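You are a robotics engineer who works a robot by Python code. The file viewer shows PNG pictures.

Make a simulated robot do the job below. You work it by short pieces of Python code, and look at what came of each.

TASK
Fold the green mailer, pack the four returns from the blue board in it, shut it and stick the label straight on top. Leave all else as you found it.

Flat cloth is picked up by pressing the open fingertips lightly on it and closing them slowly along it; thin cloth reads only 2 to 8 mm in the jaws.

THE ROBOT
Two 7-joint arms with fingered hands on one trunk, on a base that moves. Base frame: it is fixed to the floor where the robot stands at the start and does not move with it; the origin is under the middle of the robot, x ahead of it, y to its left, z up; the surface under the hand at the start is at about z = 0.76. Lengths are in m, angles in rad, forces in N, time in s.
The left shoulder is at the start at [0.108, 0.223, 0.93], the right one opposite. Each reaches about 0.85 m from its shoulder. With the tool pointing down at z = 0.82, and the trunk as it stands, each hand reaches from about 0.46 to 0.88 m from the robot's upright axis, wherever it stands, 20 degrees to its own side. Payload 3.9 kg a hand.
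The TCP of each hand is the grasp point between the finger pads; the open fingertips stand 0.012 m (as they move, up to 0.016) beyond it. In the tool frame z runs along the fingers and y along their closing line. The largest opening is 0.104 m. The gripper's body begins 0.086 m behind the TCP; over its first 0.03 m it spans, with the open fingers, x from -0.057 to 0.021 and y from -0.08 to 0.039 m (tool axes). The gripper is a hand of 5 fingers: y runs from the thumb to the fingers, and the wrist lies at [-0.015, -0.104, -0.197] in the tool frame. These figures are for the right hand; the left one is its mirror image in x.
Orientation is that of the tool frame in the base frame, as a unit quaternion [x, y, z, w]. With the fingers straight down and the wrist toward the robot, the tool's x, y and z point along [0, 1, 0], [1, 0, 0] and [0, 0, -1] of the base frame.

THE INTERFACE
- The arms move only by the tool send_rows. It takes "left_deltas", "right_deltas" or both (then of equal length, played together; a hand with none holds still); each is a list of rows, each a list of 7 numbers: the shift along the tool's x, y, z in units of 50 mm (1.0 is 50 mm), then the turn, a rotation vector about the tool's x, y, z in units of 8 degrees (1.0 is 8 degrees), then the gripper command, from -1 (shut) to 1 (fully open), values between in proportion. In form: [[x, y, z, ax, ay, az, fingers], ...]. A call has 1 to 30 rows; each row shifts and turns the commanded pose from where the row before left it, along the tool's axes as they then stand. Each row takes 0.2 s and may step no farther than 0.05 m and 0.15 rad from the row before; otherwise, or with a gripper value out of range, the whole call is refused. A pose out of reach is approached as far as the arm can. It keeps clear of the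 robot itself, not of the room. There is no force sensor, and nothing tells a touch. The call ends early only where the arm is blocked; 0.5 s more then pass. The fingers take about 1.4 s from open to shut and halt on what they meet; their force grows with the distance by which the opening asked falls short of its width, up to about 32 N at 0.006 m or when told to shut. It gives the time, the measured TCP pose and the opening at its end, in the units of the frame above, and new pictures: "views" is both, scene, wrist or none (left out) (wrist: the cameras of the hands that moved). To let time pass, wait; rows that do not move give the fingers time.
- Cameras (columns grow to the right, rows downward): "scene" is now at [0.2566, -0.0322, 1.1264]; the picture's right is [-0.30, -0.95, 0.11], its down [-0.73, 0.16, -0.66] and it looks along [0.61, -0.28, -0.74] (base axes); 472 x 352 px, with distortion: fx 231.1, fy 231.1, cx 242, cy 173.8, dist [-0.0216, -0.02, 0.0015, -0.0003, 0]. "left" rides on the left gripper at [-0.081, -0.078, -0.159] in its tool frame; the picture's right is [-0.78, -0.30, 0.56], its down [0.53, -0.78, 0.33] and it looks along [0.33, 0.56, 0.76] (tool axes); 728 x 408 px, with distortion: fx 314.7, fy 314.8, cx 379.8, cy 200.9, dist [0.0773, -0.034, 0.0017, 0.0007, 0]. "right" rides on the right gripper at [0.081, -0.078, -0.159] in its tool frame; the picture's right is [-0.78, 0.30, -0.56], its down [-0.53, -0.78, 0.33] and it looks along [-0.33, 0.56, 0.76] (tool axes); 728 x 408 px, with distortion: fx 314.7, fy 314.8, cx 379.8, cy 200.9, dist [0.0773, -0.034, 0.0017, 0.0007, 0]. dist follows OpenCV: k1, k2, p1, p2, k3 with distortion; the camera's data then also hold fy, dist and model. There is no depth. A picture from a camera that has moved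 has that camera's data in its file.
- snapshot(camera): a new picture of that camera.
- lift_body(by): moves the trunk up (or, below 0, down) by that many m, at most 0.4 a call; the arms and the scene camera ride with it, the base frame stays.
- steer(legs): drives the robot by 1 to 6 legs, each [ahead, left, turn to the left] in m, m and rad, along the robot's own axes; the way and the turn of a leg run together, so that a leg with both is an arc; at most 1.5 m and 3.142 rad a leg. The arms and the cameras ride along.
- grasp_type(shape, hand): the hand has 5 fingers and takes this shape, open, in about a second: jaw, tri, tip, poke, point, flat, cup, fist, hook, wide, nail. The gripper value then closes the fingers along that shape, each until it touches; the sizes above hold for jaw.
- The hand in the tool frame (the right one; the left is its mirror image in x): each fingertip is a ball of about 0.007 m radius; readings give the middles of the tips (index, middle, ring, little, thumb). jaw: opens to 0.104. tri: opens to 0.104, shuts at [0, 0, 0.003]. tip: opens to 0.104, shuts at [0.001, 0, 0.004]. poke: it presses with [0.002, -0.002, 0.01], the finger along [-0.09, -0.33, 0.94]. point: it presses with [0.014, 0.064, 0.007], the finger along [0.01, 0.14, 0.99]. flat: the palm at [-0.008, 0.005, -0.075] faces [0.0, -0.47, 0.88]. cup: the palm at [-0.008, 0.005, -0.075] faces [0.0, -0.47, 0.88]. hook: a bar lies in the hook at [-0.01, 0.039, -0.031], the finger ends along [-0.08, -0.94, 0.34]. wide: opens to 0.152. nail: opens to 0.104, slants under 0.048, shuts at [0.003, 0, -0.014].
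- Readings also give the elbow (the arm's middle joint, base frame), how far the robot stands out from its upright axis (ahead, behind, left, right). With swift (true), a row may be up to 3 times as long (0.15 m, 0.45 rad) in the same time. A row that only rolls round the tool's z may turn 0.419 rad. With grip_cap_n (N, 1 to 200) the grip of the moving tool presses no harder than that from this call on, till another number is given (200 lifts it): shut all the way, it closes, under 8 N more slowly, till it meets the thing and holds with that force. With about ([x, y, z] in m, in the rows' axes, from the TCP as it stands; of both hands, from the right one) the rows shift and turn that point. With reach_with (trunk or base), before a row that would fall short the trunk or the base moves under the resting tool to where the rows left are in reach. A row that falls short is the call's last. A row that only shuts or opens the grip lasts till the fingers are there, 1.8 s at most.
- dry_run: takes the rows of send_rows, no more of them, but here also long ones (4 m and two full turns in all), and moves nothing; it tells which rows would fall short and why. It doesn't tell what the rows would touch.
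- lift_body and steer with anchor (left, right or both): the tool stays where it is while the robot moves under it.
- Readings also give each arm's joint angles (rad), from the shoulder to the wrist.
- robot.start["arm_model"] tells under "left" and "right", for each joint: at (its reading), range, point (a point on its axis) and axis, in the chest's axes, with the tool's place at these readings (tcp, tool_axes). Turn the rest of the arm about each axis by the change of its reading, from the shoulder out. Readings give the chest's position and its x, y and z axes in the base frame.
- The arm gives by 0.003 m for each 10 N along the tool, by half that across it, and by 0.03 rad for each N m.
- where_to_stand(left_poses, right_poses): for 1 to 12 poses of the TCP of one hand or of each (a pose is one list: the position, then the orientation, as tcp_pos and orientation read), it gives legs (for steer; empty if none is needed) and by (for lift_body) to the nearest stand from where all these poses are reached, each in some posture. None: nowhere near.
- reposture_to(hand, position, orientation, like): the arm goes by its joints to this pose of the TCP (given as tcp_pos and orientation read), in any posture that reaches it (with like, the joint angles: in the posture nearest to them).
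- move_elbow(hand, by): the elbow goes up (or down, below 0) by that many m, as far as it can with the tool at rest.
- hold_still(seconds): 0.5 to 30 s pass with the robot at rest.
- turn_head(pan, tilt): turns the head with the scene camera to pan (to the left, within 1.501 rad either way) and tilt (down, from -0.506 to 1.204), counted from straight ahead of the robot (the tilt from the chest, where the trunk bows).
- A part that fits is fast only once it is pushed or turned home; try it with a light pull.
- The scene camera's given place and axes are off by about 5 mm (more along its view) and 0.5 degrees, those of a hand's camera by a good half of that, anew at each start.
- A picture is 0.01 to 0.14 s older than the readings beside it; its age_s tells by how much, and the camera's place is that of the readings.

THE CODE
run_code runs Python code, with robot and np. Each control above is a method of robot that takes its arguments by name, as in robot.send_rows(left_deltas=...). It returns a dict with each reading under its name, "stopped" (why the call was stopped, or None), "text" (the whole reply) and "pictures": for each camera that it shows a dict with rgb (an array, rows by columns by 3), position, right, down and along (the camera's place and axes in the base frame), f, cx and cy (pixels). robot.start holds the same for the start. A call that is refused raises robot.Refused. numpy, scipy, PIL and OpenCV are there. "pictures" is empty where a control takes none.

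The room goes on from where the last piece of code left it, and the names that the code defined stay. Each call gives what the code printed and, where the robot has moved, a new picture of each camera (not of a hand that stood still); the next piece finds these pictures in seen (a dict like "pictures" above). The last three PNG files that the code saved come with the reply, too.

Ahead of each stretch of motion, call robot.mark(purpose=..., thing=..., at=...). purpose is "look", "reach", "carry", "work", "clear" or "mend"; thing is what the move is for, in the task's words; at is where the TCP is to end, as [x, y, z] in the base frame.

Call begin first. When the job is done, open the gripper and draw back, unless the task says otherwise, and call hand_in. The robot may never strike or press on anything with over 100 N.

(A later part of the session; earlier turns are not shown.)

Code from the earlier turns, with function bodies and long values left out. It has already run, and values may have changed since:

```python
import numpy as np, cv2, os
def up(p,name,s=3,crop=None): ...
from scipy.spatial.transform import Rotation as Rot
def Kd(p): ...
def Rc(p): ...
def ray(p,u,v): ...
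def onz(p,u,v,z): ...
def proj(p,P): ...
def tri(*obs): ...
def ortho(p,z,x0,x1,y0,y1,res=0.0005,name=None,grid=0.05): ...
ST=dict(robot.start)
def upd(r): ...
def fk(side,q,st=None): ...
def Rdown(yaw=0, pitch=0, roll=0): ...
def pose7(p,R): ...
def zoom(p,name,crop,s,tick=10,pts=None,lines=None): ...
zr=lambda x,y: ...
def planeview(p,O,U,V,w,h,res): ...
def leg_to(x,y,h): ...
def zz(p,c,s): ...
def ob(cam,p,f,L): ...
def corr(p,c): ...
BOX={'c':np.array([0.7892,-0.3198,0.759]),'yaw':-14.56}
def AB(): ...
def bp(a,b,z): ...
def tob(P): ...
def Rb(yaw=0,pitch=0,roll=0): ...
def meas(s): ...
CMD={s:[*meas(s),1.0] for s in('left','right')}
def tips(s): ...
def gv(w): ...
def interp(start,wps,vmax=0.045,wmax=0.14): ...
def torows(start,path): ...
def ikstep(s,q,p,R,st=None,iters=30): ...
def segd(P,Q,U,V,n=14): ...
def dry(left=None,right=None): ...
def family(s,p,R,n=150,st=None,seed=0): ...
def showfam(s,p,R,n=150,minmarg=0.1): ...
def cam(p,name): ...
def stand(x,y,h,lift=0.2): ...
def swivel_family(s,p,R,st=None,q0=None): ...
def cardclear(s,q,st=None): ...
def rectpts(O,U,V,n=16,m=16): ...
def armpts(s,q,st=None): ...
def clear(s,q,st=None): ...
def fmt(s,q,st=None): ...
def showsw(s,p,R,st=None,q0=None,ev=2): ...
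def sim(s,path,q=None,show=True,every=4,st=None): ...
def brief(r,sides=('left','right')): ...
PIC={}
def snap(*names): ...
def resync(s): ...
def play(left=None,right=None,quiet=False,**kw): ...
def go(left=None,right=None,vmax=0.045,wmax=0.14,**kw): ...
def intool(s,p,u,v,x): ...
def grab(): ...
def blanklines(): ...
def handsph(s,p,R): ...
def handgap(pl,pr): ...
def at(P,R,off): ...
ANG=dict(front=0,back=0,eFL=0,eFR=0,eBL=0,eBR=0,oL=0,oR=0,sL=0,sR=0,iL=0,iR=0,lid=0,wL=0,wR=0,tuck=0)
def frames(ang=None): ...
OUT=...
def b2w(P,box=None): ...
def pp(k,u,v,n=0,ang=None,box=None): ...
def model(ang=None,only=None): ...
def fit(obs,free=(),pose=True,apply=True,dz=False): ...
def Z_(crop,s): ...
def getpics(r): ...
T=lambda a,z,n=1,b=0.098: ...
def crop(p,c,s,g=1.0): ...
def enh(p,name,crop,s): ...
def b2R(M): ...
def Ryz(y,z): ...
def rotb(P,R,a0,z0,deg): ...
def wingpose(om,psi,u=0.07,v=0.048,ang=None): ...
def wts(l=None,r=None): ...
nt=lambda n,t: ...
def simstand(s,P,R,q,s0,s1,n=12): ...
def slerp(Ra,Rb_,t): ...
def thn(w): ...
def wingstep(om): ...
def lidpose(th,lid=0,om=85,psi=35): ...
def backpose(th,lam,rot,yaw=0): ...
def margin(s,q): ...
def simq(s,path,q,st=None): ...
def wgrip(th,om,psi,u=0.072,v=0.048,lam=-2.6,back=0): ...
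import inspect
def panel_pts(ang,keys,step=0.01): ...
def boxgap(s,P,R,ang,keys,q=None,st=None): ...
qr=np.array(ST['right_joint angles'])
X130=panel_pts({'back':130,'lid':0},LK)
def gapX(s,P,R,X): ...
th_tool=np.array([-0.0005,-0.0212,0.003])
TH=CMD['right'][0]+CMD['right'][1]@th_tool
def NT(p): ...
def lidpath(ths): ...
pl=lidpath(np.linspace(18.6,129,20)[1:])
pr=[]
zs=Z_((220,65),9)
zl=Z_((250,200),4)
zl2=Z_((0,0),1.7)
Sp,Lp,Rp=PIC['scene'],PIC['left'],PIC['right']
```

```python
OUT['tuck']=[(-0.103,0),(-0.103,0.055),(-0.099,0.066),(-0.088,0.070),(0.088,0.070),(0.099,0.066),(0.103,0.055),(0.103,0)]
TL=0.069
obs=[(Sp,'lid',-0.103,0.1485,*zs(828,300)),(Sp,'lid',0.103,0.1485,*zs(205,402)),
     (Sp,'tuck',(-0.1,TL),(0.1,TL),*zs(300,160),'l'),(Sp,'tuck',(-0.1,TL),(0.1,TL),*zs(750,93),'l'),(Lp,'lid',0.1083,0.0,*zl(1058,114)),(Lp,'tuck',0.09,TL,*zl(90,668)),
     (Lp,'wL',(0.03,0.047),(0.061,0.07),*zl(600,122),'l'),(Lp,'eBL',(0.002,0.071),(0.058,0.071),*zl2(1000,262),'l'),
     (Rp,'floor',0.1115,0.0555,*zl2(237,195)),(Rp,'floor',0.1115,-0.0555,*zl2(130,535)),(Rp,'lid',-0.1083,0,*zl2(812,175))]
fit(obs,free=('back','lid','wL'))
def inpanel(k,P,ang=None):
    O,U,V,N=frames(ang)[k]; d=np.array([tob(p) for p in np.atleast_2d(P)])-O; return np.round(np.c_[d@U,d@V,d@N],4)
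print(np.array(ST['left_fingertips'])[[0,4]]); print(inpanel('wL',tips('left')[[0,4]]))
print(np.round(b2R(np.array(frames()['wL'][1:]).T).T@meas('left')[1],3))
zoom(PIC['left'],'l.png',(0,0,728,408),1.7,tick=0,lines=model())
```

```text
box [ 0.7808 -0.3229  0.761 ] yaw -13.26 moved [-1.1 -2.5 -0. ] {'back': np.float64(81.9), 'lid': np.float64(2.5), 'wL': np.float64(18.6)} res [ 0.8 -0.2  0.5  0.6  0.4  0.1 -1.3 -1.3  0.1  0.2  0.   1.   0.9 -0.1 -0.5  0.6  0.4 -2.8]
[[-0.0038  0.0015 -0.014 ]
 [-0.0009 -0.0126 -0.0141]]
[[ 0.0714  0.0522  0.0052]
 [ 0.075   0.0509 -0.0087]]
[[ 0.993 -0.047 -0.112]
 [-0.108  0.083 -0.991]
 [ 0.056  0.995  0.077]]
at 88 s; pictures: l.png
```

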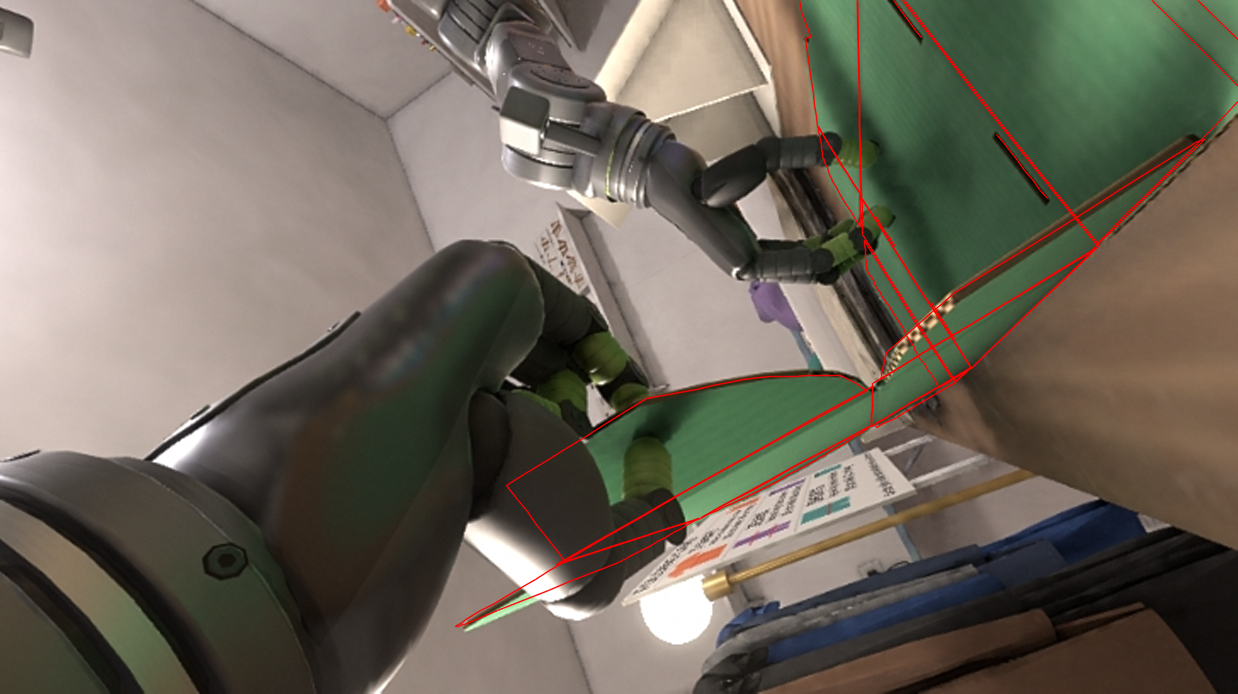

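```python
def onplane(p,u,v,P0,N):
    o,w=ray(p,u,v); return o+w*((P0-o)@N)/(w@N)
A,B=AB()
for px in((738,280),(700,235),(655,185),(790,283),(830,282),(610,205),(545,185)):
    for b in(-0.01,-0.04):
        X=tob(onplane(Lp,*zl2(*px),bp(0,b,0),B)); print(px,np.round(X,3),'angle %.0f'%np.degrees(np.arctan2(X[2]-0.002,X[0]-0.0784)),end=' | ')
    print()
def pframe(k,ang=None,box=None):
    O,U,V,N=frames(ang)[k]; M=np.array([U,V,N]).T
    if np.linalg.det(M)<0: M=np.array([-U,V,N]).T
    b=box or BOX; return b2w(O,b),Rot.from_euler('z',b['yaw'],degrees=True).as_matrix()@M
def attach(s,k):
    O,M=pframe(k); return (k,M.T@(CMD[s][0]-O),M.T@CMD[s][1])
def follow(att,ang=None,box=None):
    O,M=pframe(att[0],ang,box); return O+M@att[1],M@att[2]
ATT=attach('left','wL')
pl=[(*follow(ATT,{'back':th,'lid':np.interp(th,[82,110],[2.5,0.5]),'wL':np.interp(th,[82,115,130],[18.6,-8,-10])}),-1.) for th in np.linspace(81.9,130,10)[1:]]
ql=sim('left',pl,every=2); print(handgap(pl,[CMD['right']]))
print(np.round([np.linalg.norm(Rot.from_matrix(a[1].T@b[1]).as_rotvec()) for a,b in zip([CMD['left']]+pl,pl)],3))
```

```text
(738, 280) [-0.021 -0.01   0.112] angle 132 | (738, 280) [-0.033 -0.04   0.114] angle 135 | 
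(700, 235) [-0.063 -0.01   0.122] angle 140 | (700, 235) [-0.079 -0.04   0.124] angle 142 | 
(655, 185) [-0.117 -0.01   0.135] angle 146 | (655, 185) [-0.138 -0.04   0.139] angle 148 | 
(790, 283) [-0.002 -0.01   0.085] angle 134 | (790, 283) [-0.013 -0.04   0.084] angle 138 | 
(830, 282) [ 0.009 -0.01   0.064] angle 138 | (830, 282) [-0.    -0.04   0.061] angle 143 | 
(610, 205) [-0.123 -0.01   0.172] angle 140 | (610, 205) [-0.144 -0.04   0.179] angle 141 | 
(545, 185) [-0.171 -0.01   0.215] angle 139 | (545, 185) [-0.196 -0.04   0.226] angle 141 | 
1 [ 0.41  0.84  0.17  1.31 -1.01  1.62  0.22] elbow [0.773 0.177 0.905] card/printer/sign/table [0.549 0.276 0.466 0.145] err 0.0000
3 [ 0.44  0.87  0.12  1.34 -1.06  1.71  0.08] elbow [0.779 0.175 0.913] card/printer/sign/table [0.547 0.279 0.464 0.153] err 0.0000
5 [ 0.47  0.9   0.05  1.41 -1.14  1.77 -0.02] elbow [0.785 0.174 0.922] card/printer/sign/table [0.532 0.282 0.461 0.162] err 0.0000
7 [ 0.35  0.92  0.09  1.6  -1.24  1.69 -0.07] elbow [0.779 0.198 0.919] card/printer/sign/table [0.511 0.286 0.466 0.159] err 0.0000
8 [ 0.29  0.93  0.11  1.69 -1.3   1.64 -0.09] elbow [0.775 0.21  0.917] card/printer/sign/table [0.502 0.27  0.47  0.157] err 0.0000
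left rows 9 min clear [0.502 0.27  0.461 0.142] max err 0.0000
[0.11  0.102 0.096 0.091 0.086 0.081 0.075 0.069 0.067]
[0.113 0.115 0.115 0.115 0.115 0.118 0.096 0.094 0.094]
at 88 s; pictures: none, as the robot has not moved
```

```python
robot.mark(purpose='work',thing='green mailer: back wall',at=[float(v) for v in pl[-1][0]])
r=play(left=pl,views='both')
ANG.update(back=130,lid=0.5,wL=-10)
getpics(robot.snapshot(camera='right'))
print(np.array(ST['left_fingertips'])[[0,4]]); print(inpanel('wL',tips('left')[[0,4]]))
zoom(PIC['left'],'l.png',(0,0,728,408),1.7,tick=0,lines=model()); zoom(PIC['right'],'r.png',(0,0,728,408),1.7,tick=0,lines=model()); zoom(PIC['scene'],'s.png',(120,60,420,300),3.5,tick=0,lines=model())
```

```text
t 90.0 stopped None
left tcp(box) [-0.0218  0.1444  0.1181] off mm(a,b,z) [-1.7  1.4 -0.3] rot [-0.009  0.002 -0.004] w 0.0
    q [0.26, 0.979, 0.091, 1.698, -1.25, 1.587, -0.124] clear [0.505 0.27  0.474 0.169]
[[-0.0057  0.0005 -0.0139]
 [-0.0018 -0.0122 -0.014 ]]
[[ 0.0707  0.0525  0.0072]
 [ 0.0752  0.051  -0.0052]]
at 90 s; pictures: scene, left, l.png, r.png, s.png
```

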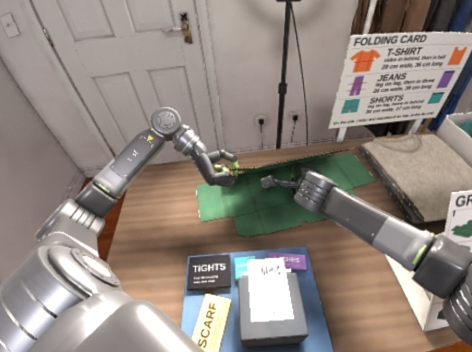

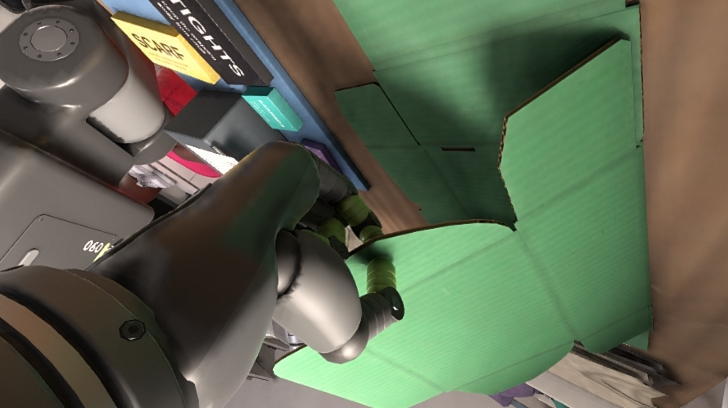

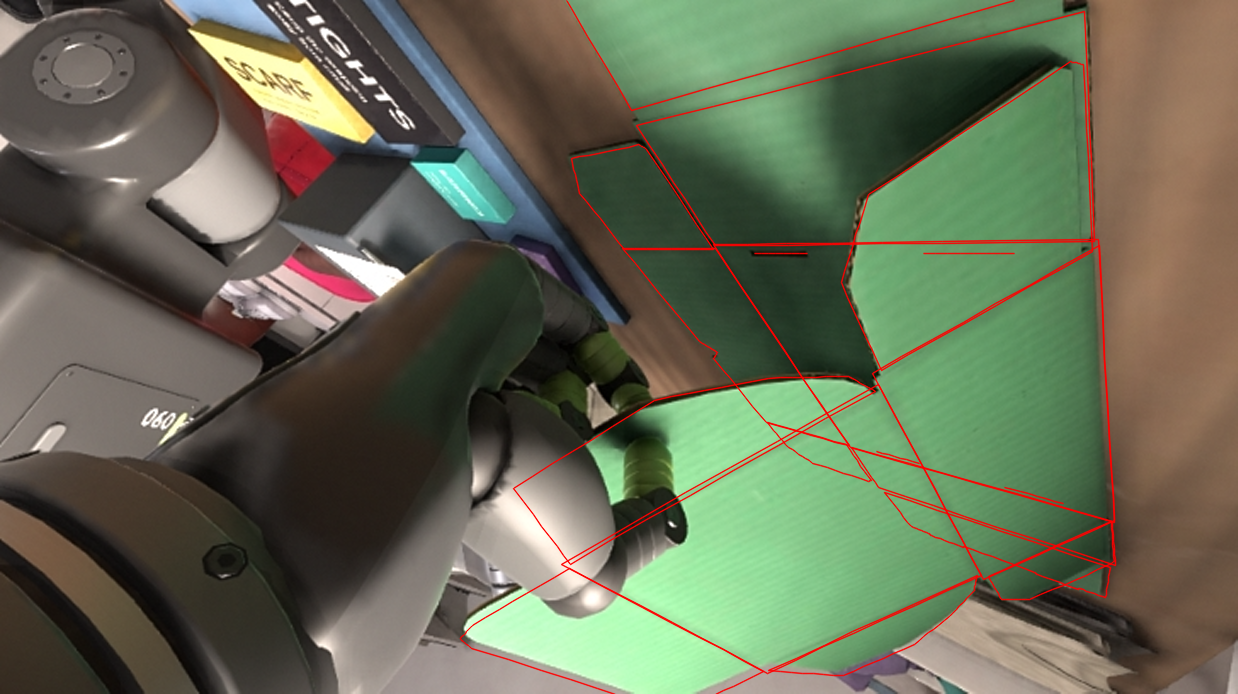

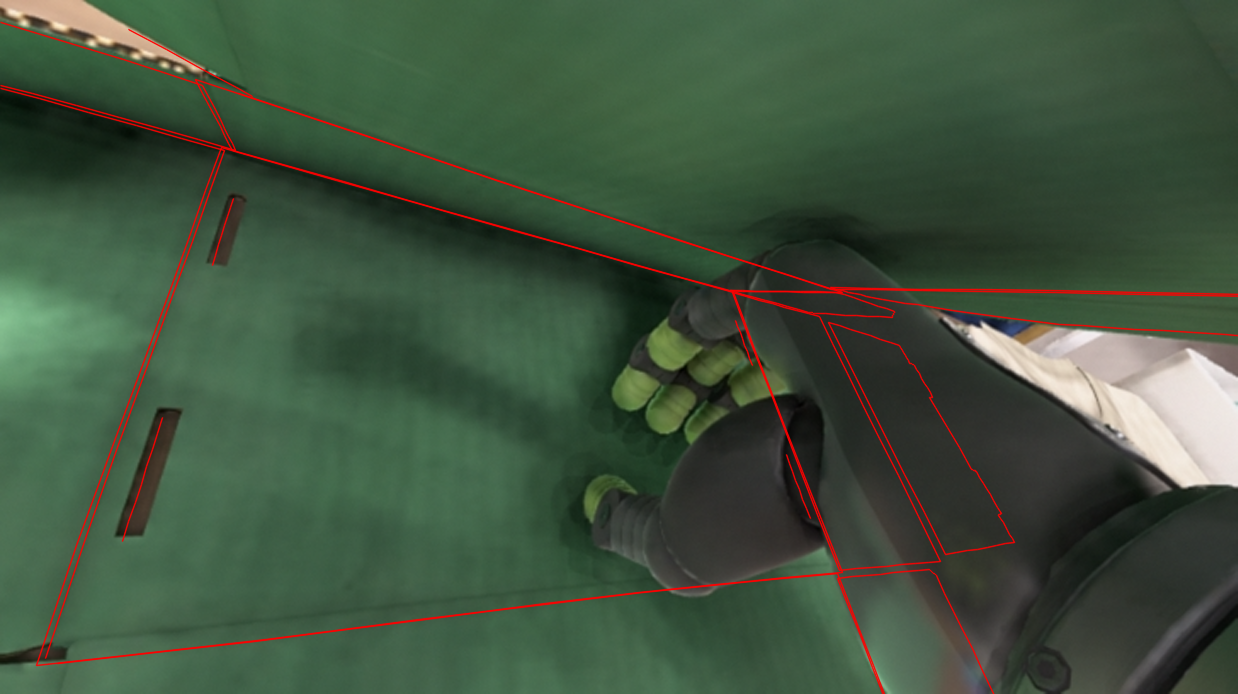

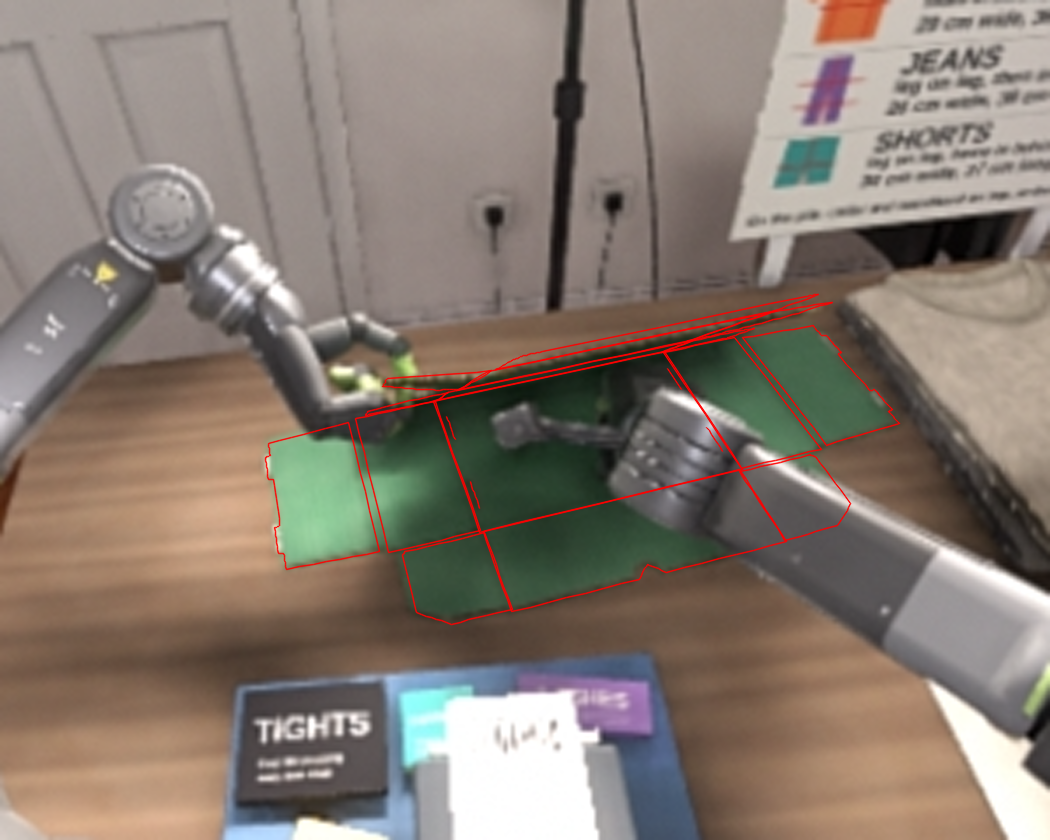

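```python
L3=PIC['left']; S5=PIC['scene']; Lp,Rp,Sp=PIC['left'],PIC['right'],PIC['scene']
zoom(Lp,'l.png',(330,180,600,400),4.5,tick=0,lines=model()); zoom(Sp,'s.png',(200,135,370,200),7,tick=0); zoom(Lp,'l2.png',(330,180,600,400),4.5,tick=0)
```

```text
at 90 s; pictures: l.png, s.png, l2.png
```

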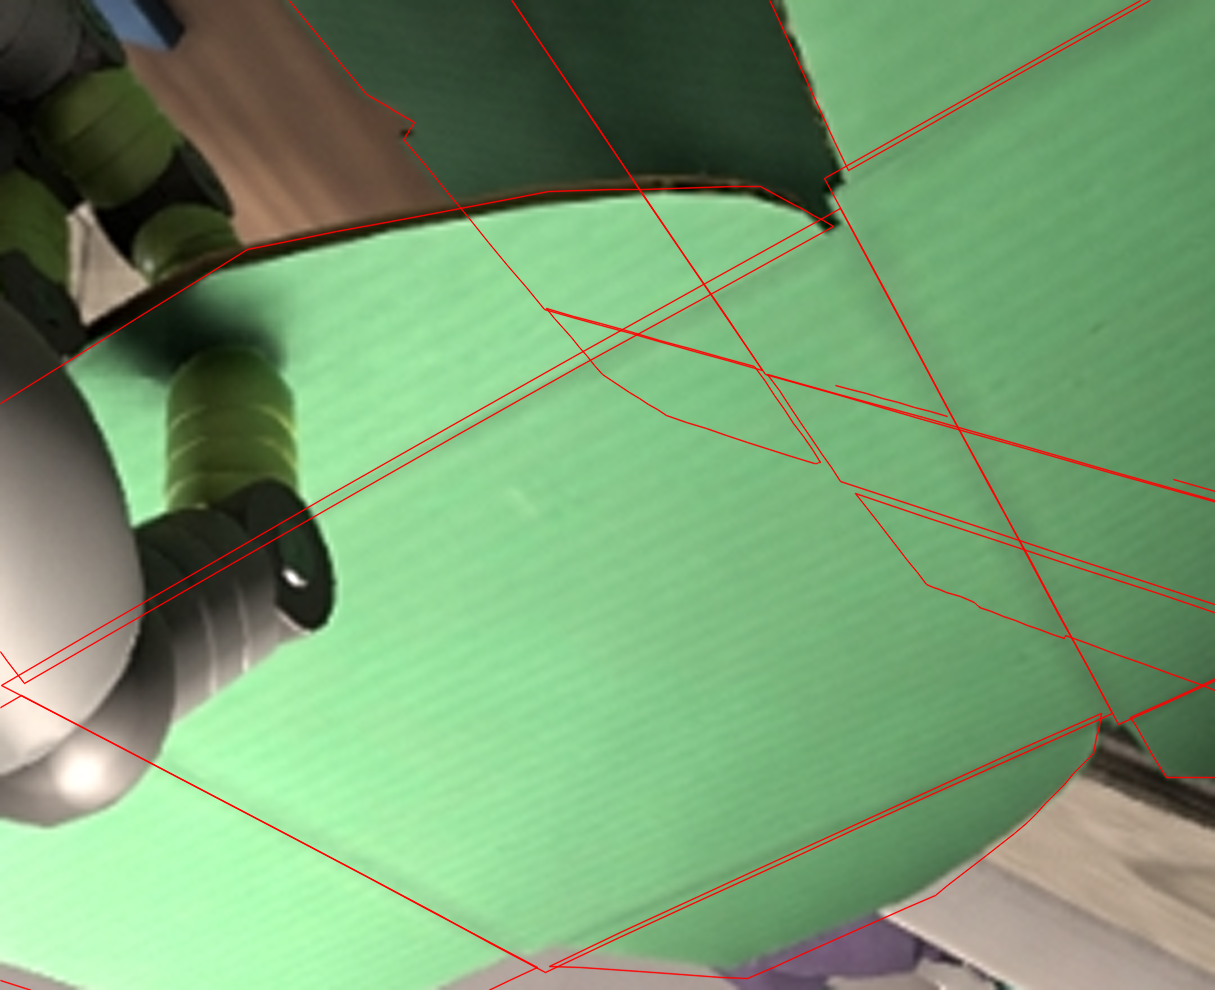

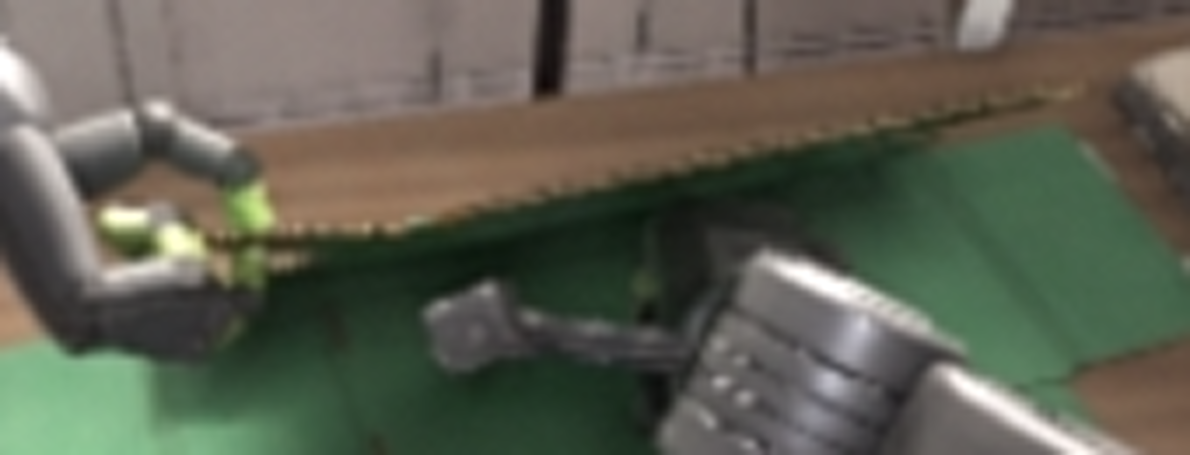

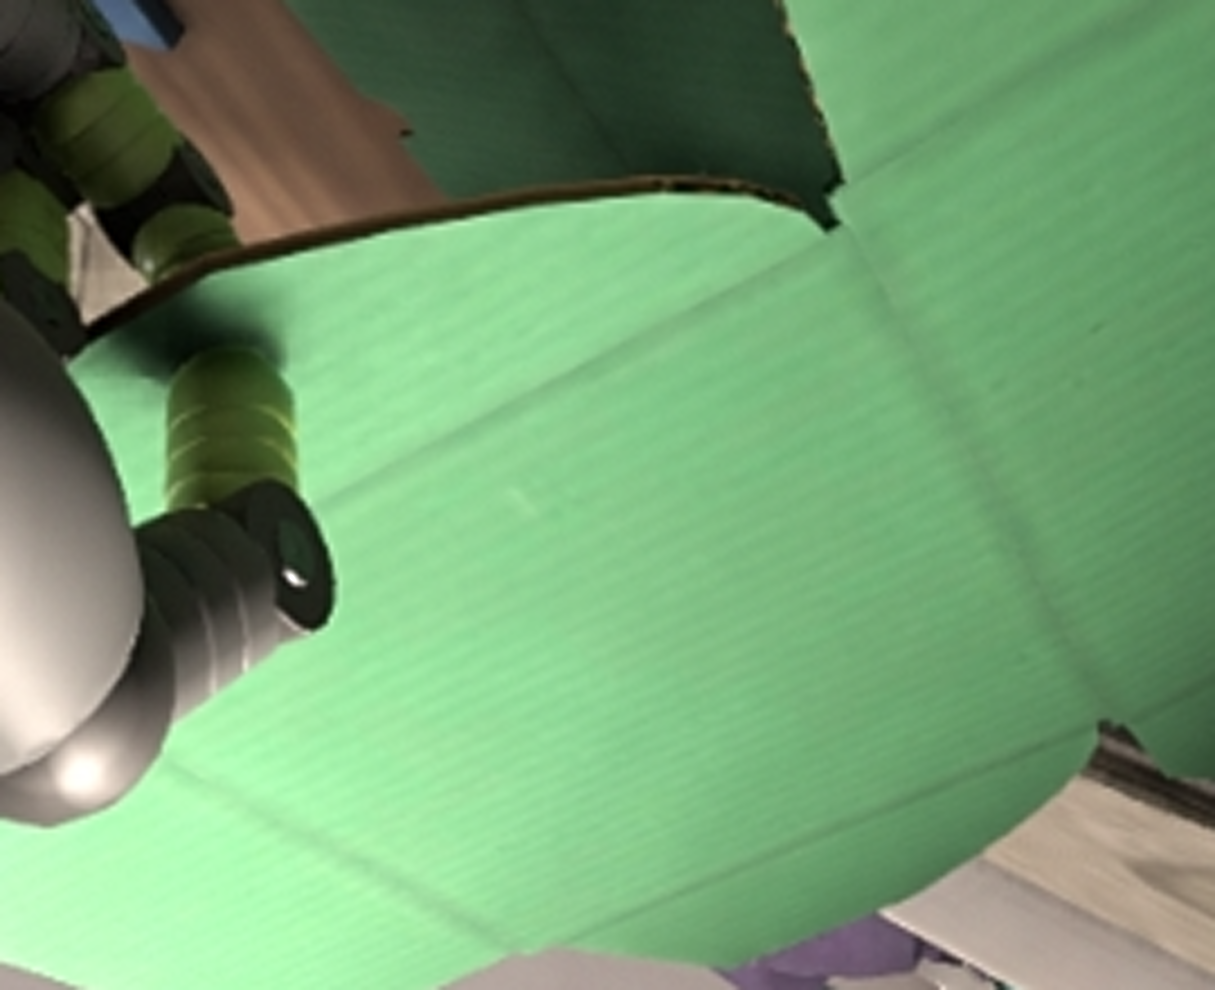

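```python
pl=[(*follow(ATT,{'back':th,'lid':0.5,'wL':np.interp(th,[92,115,130],[3,-10,-10])}),-1.) for th in np.linspace(130,92,8)[1:]]
ql=sim('left',pl,every=1); dry(left=pl)
```

```text
0 [ 0.36  0.97  0.03  1.59 -1.2   1.65 -0.09] elbow [0.787 0.203 0.932] card/printer/sign/table [0.512 0.288 0.465 0.172] err 0.0000
1 [ 0.45  0.96 -0.01  1.48 -1.14  1.72 -0.07] elbow [0.792 0.188 0.934] card/printer/sign/table [0.523 0.291 0.461 0.174] err 0.0000
2 [ 0.52  0.94 -0.04  1.37 -1.1   1.77 -0.05] elbow [0.795 0.174 0.936] card/printer/sign/table [0.534 0.288 0.458 0.176] err 0.0000
3 [ 0.53  0.92 -0.03  1.3  -1.05  1.78 -0.01] elbow [0.794 0.168 0.934] card/printer/sign/table [0.544 0.285 0.459 0.174] err 0.0000
4 [ 0.55  0.91 -0.02  1.23 -1.01  1.78  0.03] elbow [0.793 0.163 0.932] card/printer/sign/table [0.549 0.283 0.459 0.172] err 0.0000
5 [ 0.57  0.9  -0.01  1.17 -0.97  1.77  0.08] elbow [0.793 0.158 0.931] card/printer/sign/table [0.549 0.28  0.46  0.171] err 0.0000
6 [ 0.58  0.88 -0.01  1.11 -0.93  1.76  0.14] elbow [0.793 0.153 0.93 ] card/printer/sign/table [0.549 0.278 0.461 0.17 ] err 0.0000
left rows 7 min clear [0.512 0.278 0.458 0.17 ] max err 0.0000
every row is in reach
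left fingertips at the last pose, as now bent (base frame): [[0.879, -0.185, 0.911], [0.892, -0.143, 0.929], [0.894, -0.14, 0.947], [0.895, -0.136, 0.96], [0.891, -0.189, 0.915]]
at 90 s; pictures: scene
```

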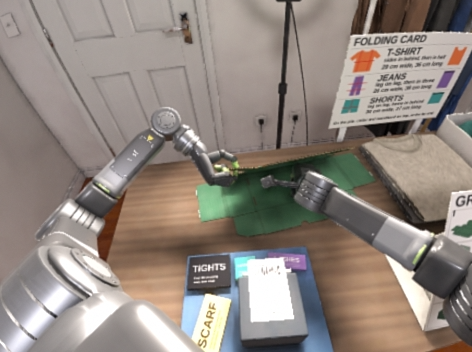

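```python
robot.mark(purpose='work',thing='green mailer: back wall',at=[float(v) for v in pl[-1][0]])
P,R,_=pl[-1]
r=play(left=pl+[(P,R,gv(0.02)),(P,R,gv(0.046)),(P,R,gv(0.046)),(P,R,gv(0.046))],views='both')
ANG.update(back=92,lid=0.5,wL=3)
print(inpanel('wL',tips('left')[[0,4]]))
zoom(PIC['left'],'l.png',(0,0,728,408),1.7,tick=0,lines=model()); zoom(PIC['scene'],'s.png',(120,20,420,260),3.5,tick=0,lines=model())
```

```text
t 93.8 stopped None
left tcp(box) [0.0648 0.1415 0.1526] off mm(a,b,z) [ 0.8 -0.5 -1.4] rot [-0.006  0.004  0.003] w 0.0501
    q [0.572, 0.888, -0.007, 1.11, -0.92, 1.759, 0.127] clear [0.549 0.279 0.463 0.17 ]
[[ 0.0721  0.0529  0.0344]
 [ 0.076   0.0414 -0.0318]]
at 94 s; pictures: scene, left, l.png, s.png
```

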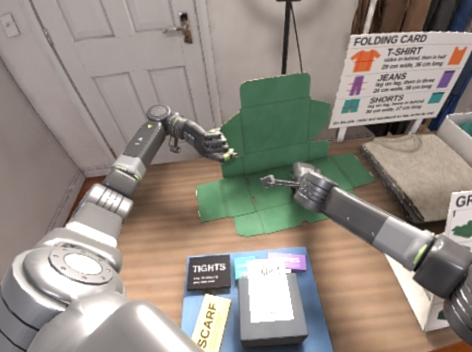

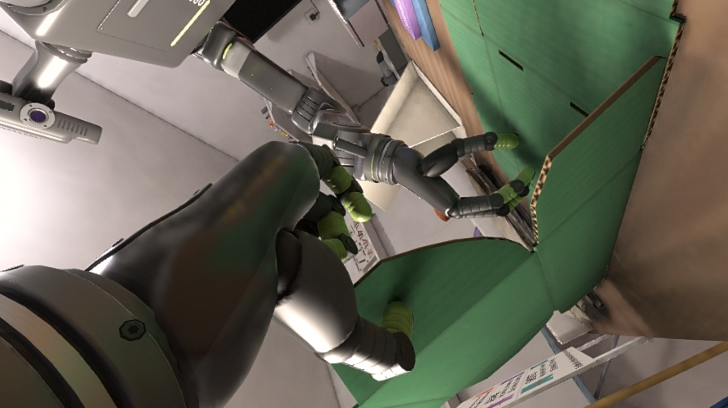

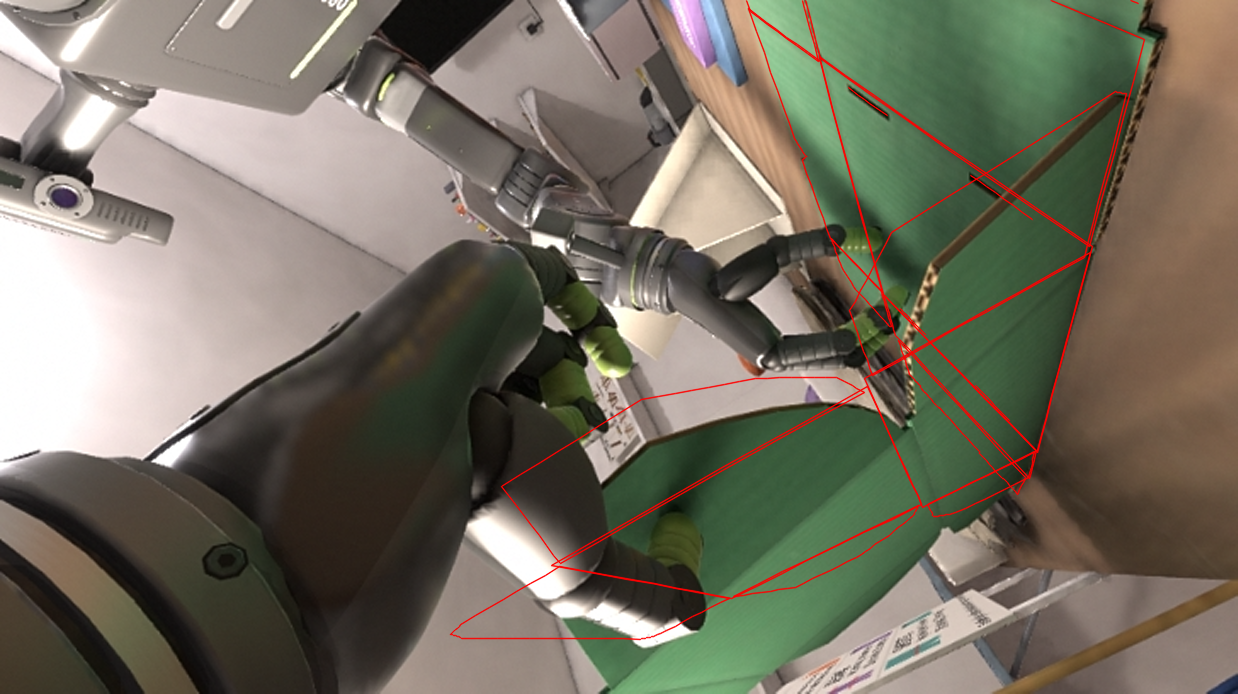

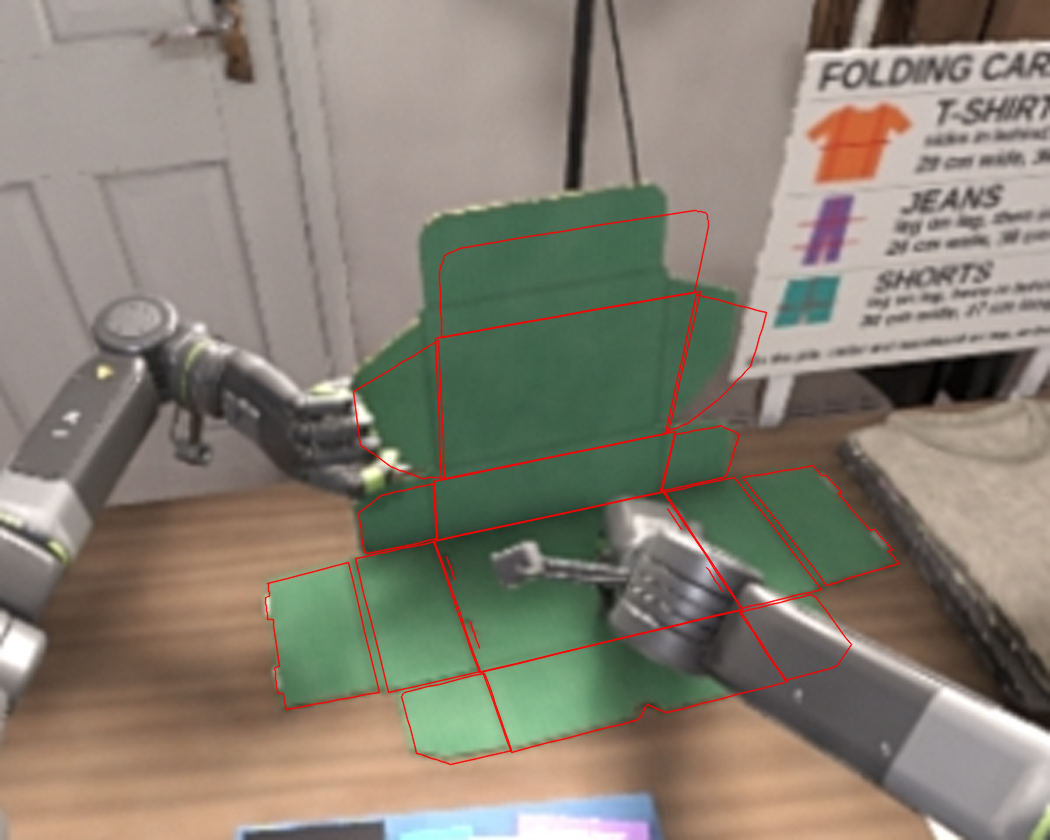

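```python
Lp,Sp=PIC['left'],PIC['scene']; zs=Z_((120,20),3.5)
def obsA(Lp,Sp): return [(Sp,'lid',-0.103,0.1485,*zs(667,270)),(Sp,'lid',0.103,0.1485,*zs(423,308)),
     (Sp,'tuck',(-0.1,TL),(0.1,TL),*zs(470,208),'l'),(Sp,'tuck',(-0.1,TL),(0.1,TL),*zs(630,187),'l'),(Lp,'lid',0.1083,0.0,*zl2(905,425)),
     (Lp,'wL',0.061,0.07,*zl2(645,440)),(Lp,'wL',(0.03,0.047),(0.061,0.07),*zl2(700,422),'l'),(Lp,'eBL',0.0584,0.071,*zl2(930,264)),(Lp,'eBL',0.004,0.071,*zl2(1118,95))]
fit(obsA(Lp,Sp),free=('back','lid','wL','eBL'),pose=False)
print(inpanel('wL',tips('left')[[0,4]]))
zoom(PIC['left'],'l.png',(280,180,620,408),3.6,tick=0,lines=model(),pts=tips('left')[[0,4]])
```

```text
box [ 0.7808 -0.3229  0.761 ] yaw -13.26 moved [ 0. -0.  0.] {'back': np.float64(78.5), 'lid': np.float64(-3.4), 'wL': np.float64(29.6), 'eBL': np.float64(0.6)} res [-2.5 -2.  -0.2 -1.3 -0.7 -1.8 -0.4 -0.2  2.2 -2.2  1.   0.4 -1.6  1.3 -3.4]
[[ 0.0545  0.0814  0.0403]
 [ 0.0781  0.0437 -0.0101]]
at 94 s; pictures: l.png
```

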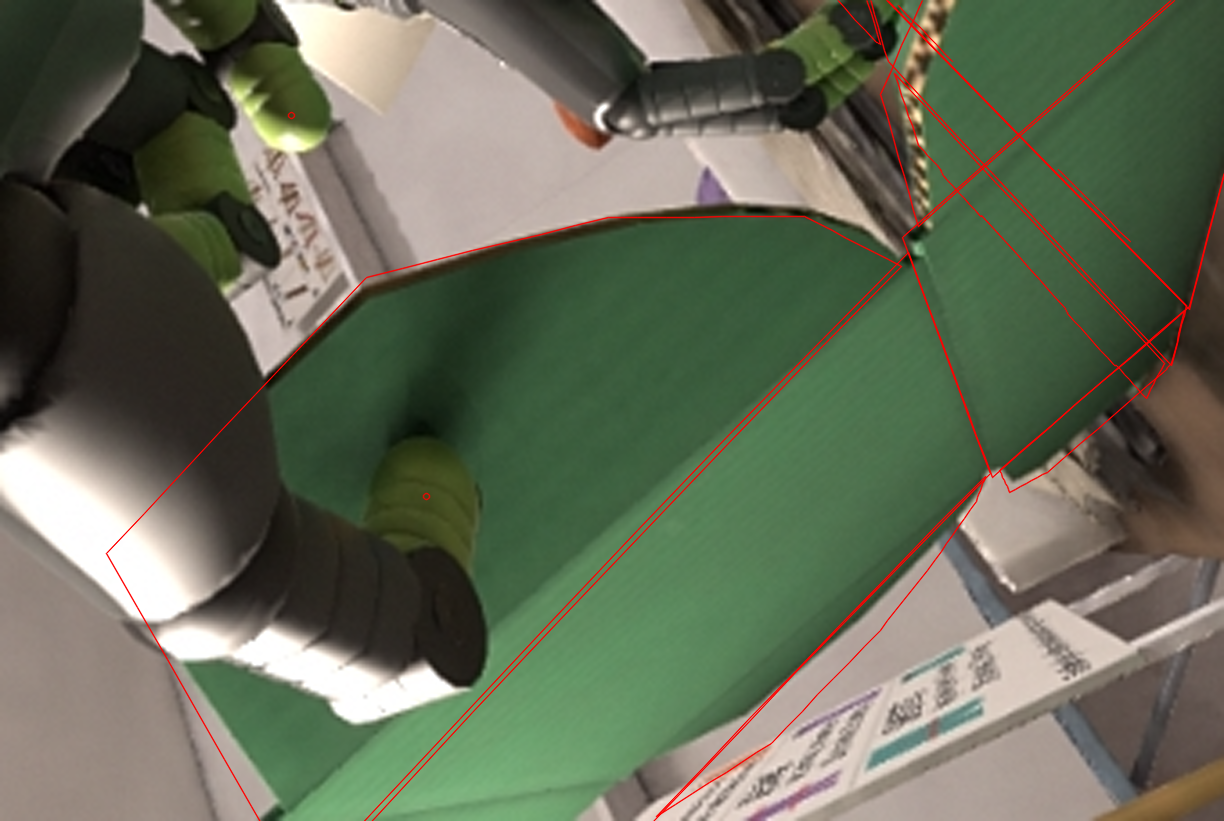

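```python
ANG.update(back=77.5,lid=-1.5,wL=30)
ATT2=attach('left','wL'); thl=np.array(ST['left_fingertips'])[4]; 
pl=[]
for t in np.linspace(0,1,6)[1:]:
    ang={'back':77.5-15*t}; P,R=follow(ATT2,ang); T=P+R@thl
    O,M=pframe('wL',ang); U=b2R(np.eye(3))@frames(ang)['wL'][1]
    _,R2=follow(ATT2,{'back':77.5-15*t,'wL':30+12*t}); pl.append((at(T,R2,thl),R2,CMD['left'][2]))
ql=sim('left',pl,every=5)
robot.mark(purpose='work',thing='green mailer: back wall',at=[float(v) for v in pl[-1][0]])
r=play(left=pl+[pl[-1]]*2,views='both')
ANG.update(back=62.5)
print(inpanel('wL',tips('left')[[0,4]]))
zoom(PIC['left'],'l.png',(0,0,728,408),1.7,tick=0,lines=model()); zoom(PIC['scene'],'s.png',(120,20,420,260),3.5,tick=0,lines=model())
```

```text
4 [ 0.63  0.87 -0.03  0.99 -0.89  1.65  0.37] elbow [0.795 0.143 0.934] card/printer/sign/table [0.549 0.276 0.455 0.174] err 0.0000
left rows 5 min clear [0.549 0.276 0.455 0.171] max err 0.0000
t 95.4 stopped None
left tcp(box) [0.1057 0.1348 0.1491] off mm(a,b,z) [-0.1 -0.2 -2.4] rot [-0.003  0.005  0.   ] w 0.0496
    q [0.625, 0.878, -0.026, 0.991, -0.883, 1.651, 0.358] clear [0.549 0.277 0.458 0.174]
[[ 0.0548  0.0711  0.0467]
 [ 0.0761  0.0445 -0.0101]]
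at 95 s; pictures: scene, left, l.png, s.png
```

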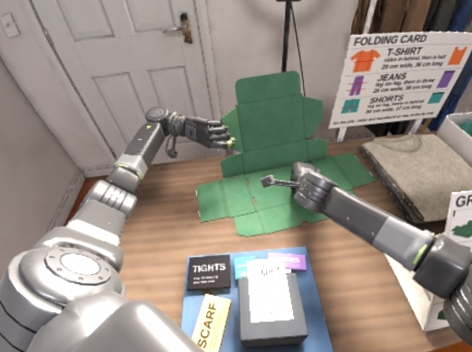

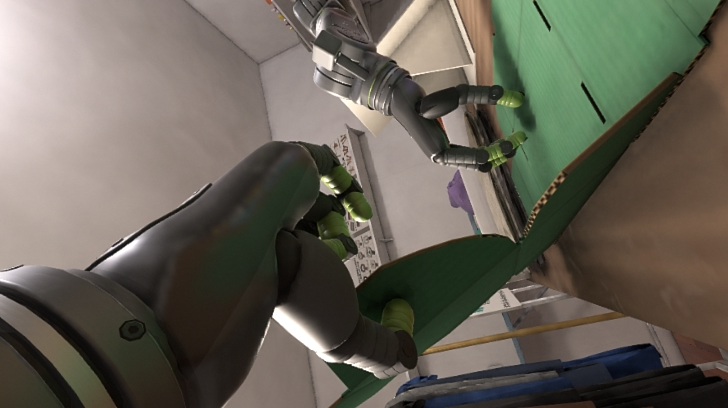

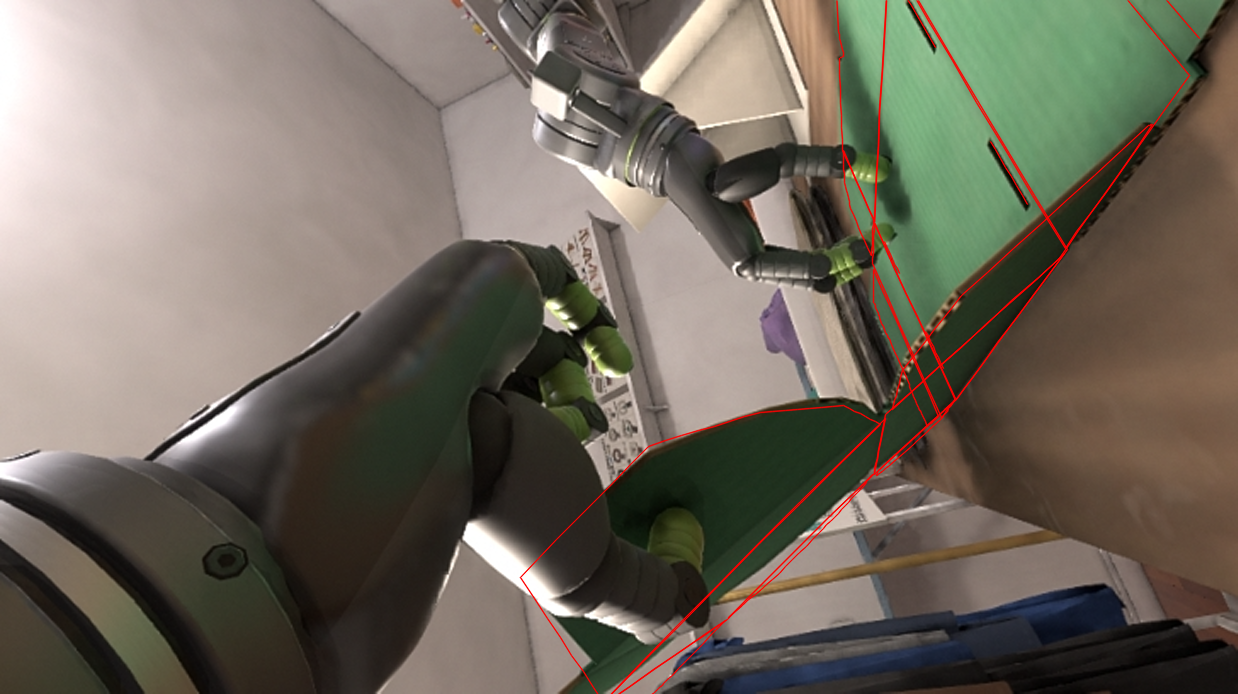

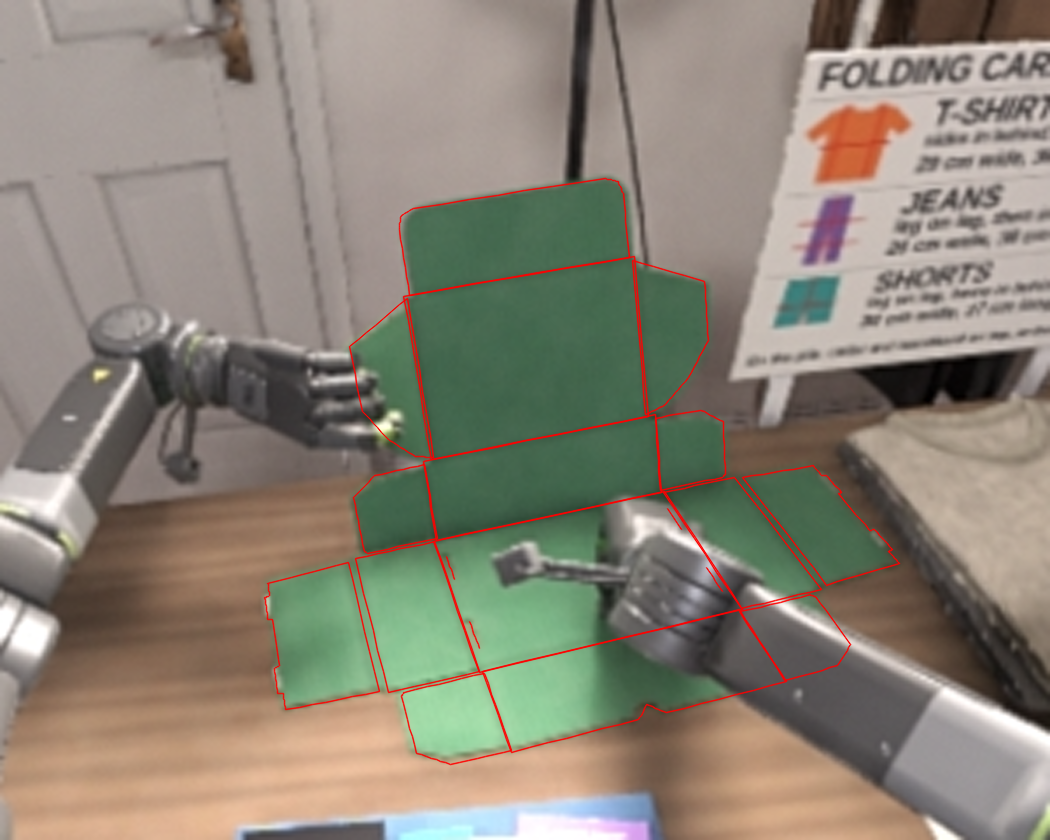

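```python
ATT2=attach('left','wL'); pl=[]
for t in np.linspace(0,1,7)[1:]:
    ang={'back':62.5-20*t}; P,R=follow(ATT2,ang); T=P+R@thl
    _,R2=follow(ATT2,{'back':62.5-20*t,'wL':30+12*t}); pl.append((at(T,R2,thl),R2,CMD['left'][2]))
ql=sim('left',pl,every=6)
robot.mark(purpose='work',thing='green mailer: back wall',at=[float(v) for v in pl[-1][0]])
r=play(left=pl+[pl[-1]]*2,views='both')
ANG.update(back=42.5)
print(inpanel('wL',tips('left')[[0,4]]))
zoom(PIC['left'],'l.png',(0,0,728,408),1.7,tick=0,lines=model()); zoom(PIC['scene'],'s.png',(120,20,420,260),3.5,tick=0,lines=model())
```

```text
5 [ 0.85  0.83 -0.14  0.66 -0.93  1.63  0.61] elbow [0.806 0.102 0.956] card/printer/sign/table [0.547 0.268 0.448 0.169] err 0.0000
left rows 6 min clear [0.547 0.268 0.448 0.169] max err 0.0000
t 97.2 stopped None
left tcp(box) [0.1583 0.128  0.1306] off mm(a,b,z) [ 0.7 -0.6  0.2] rot [-0.003  0.004  0.002] w 0.0454
    q [0.846, 0.84, -0.147, 0.66, -0.922, 1.634, 0.607] clear [0.547 0.269 0.451 0.169]
[[ 0.0576  0.0587  0.052 ]
 [ 0.0769  0.0511 -0.0049]]
at 97 s; pictures: scene, left, l.png, s.png
```

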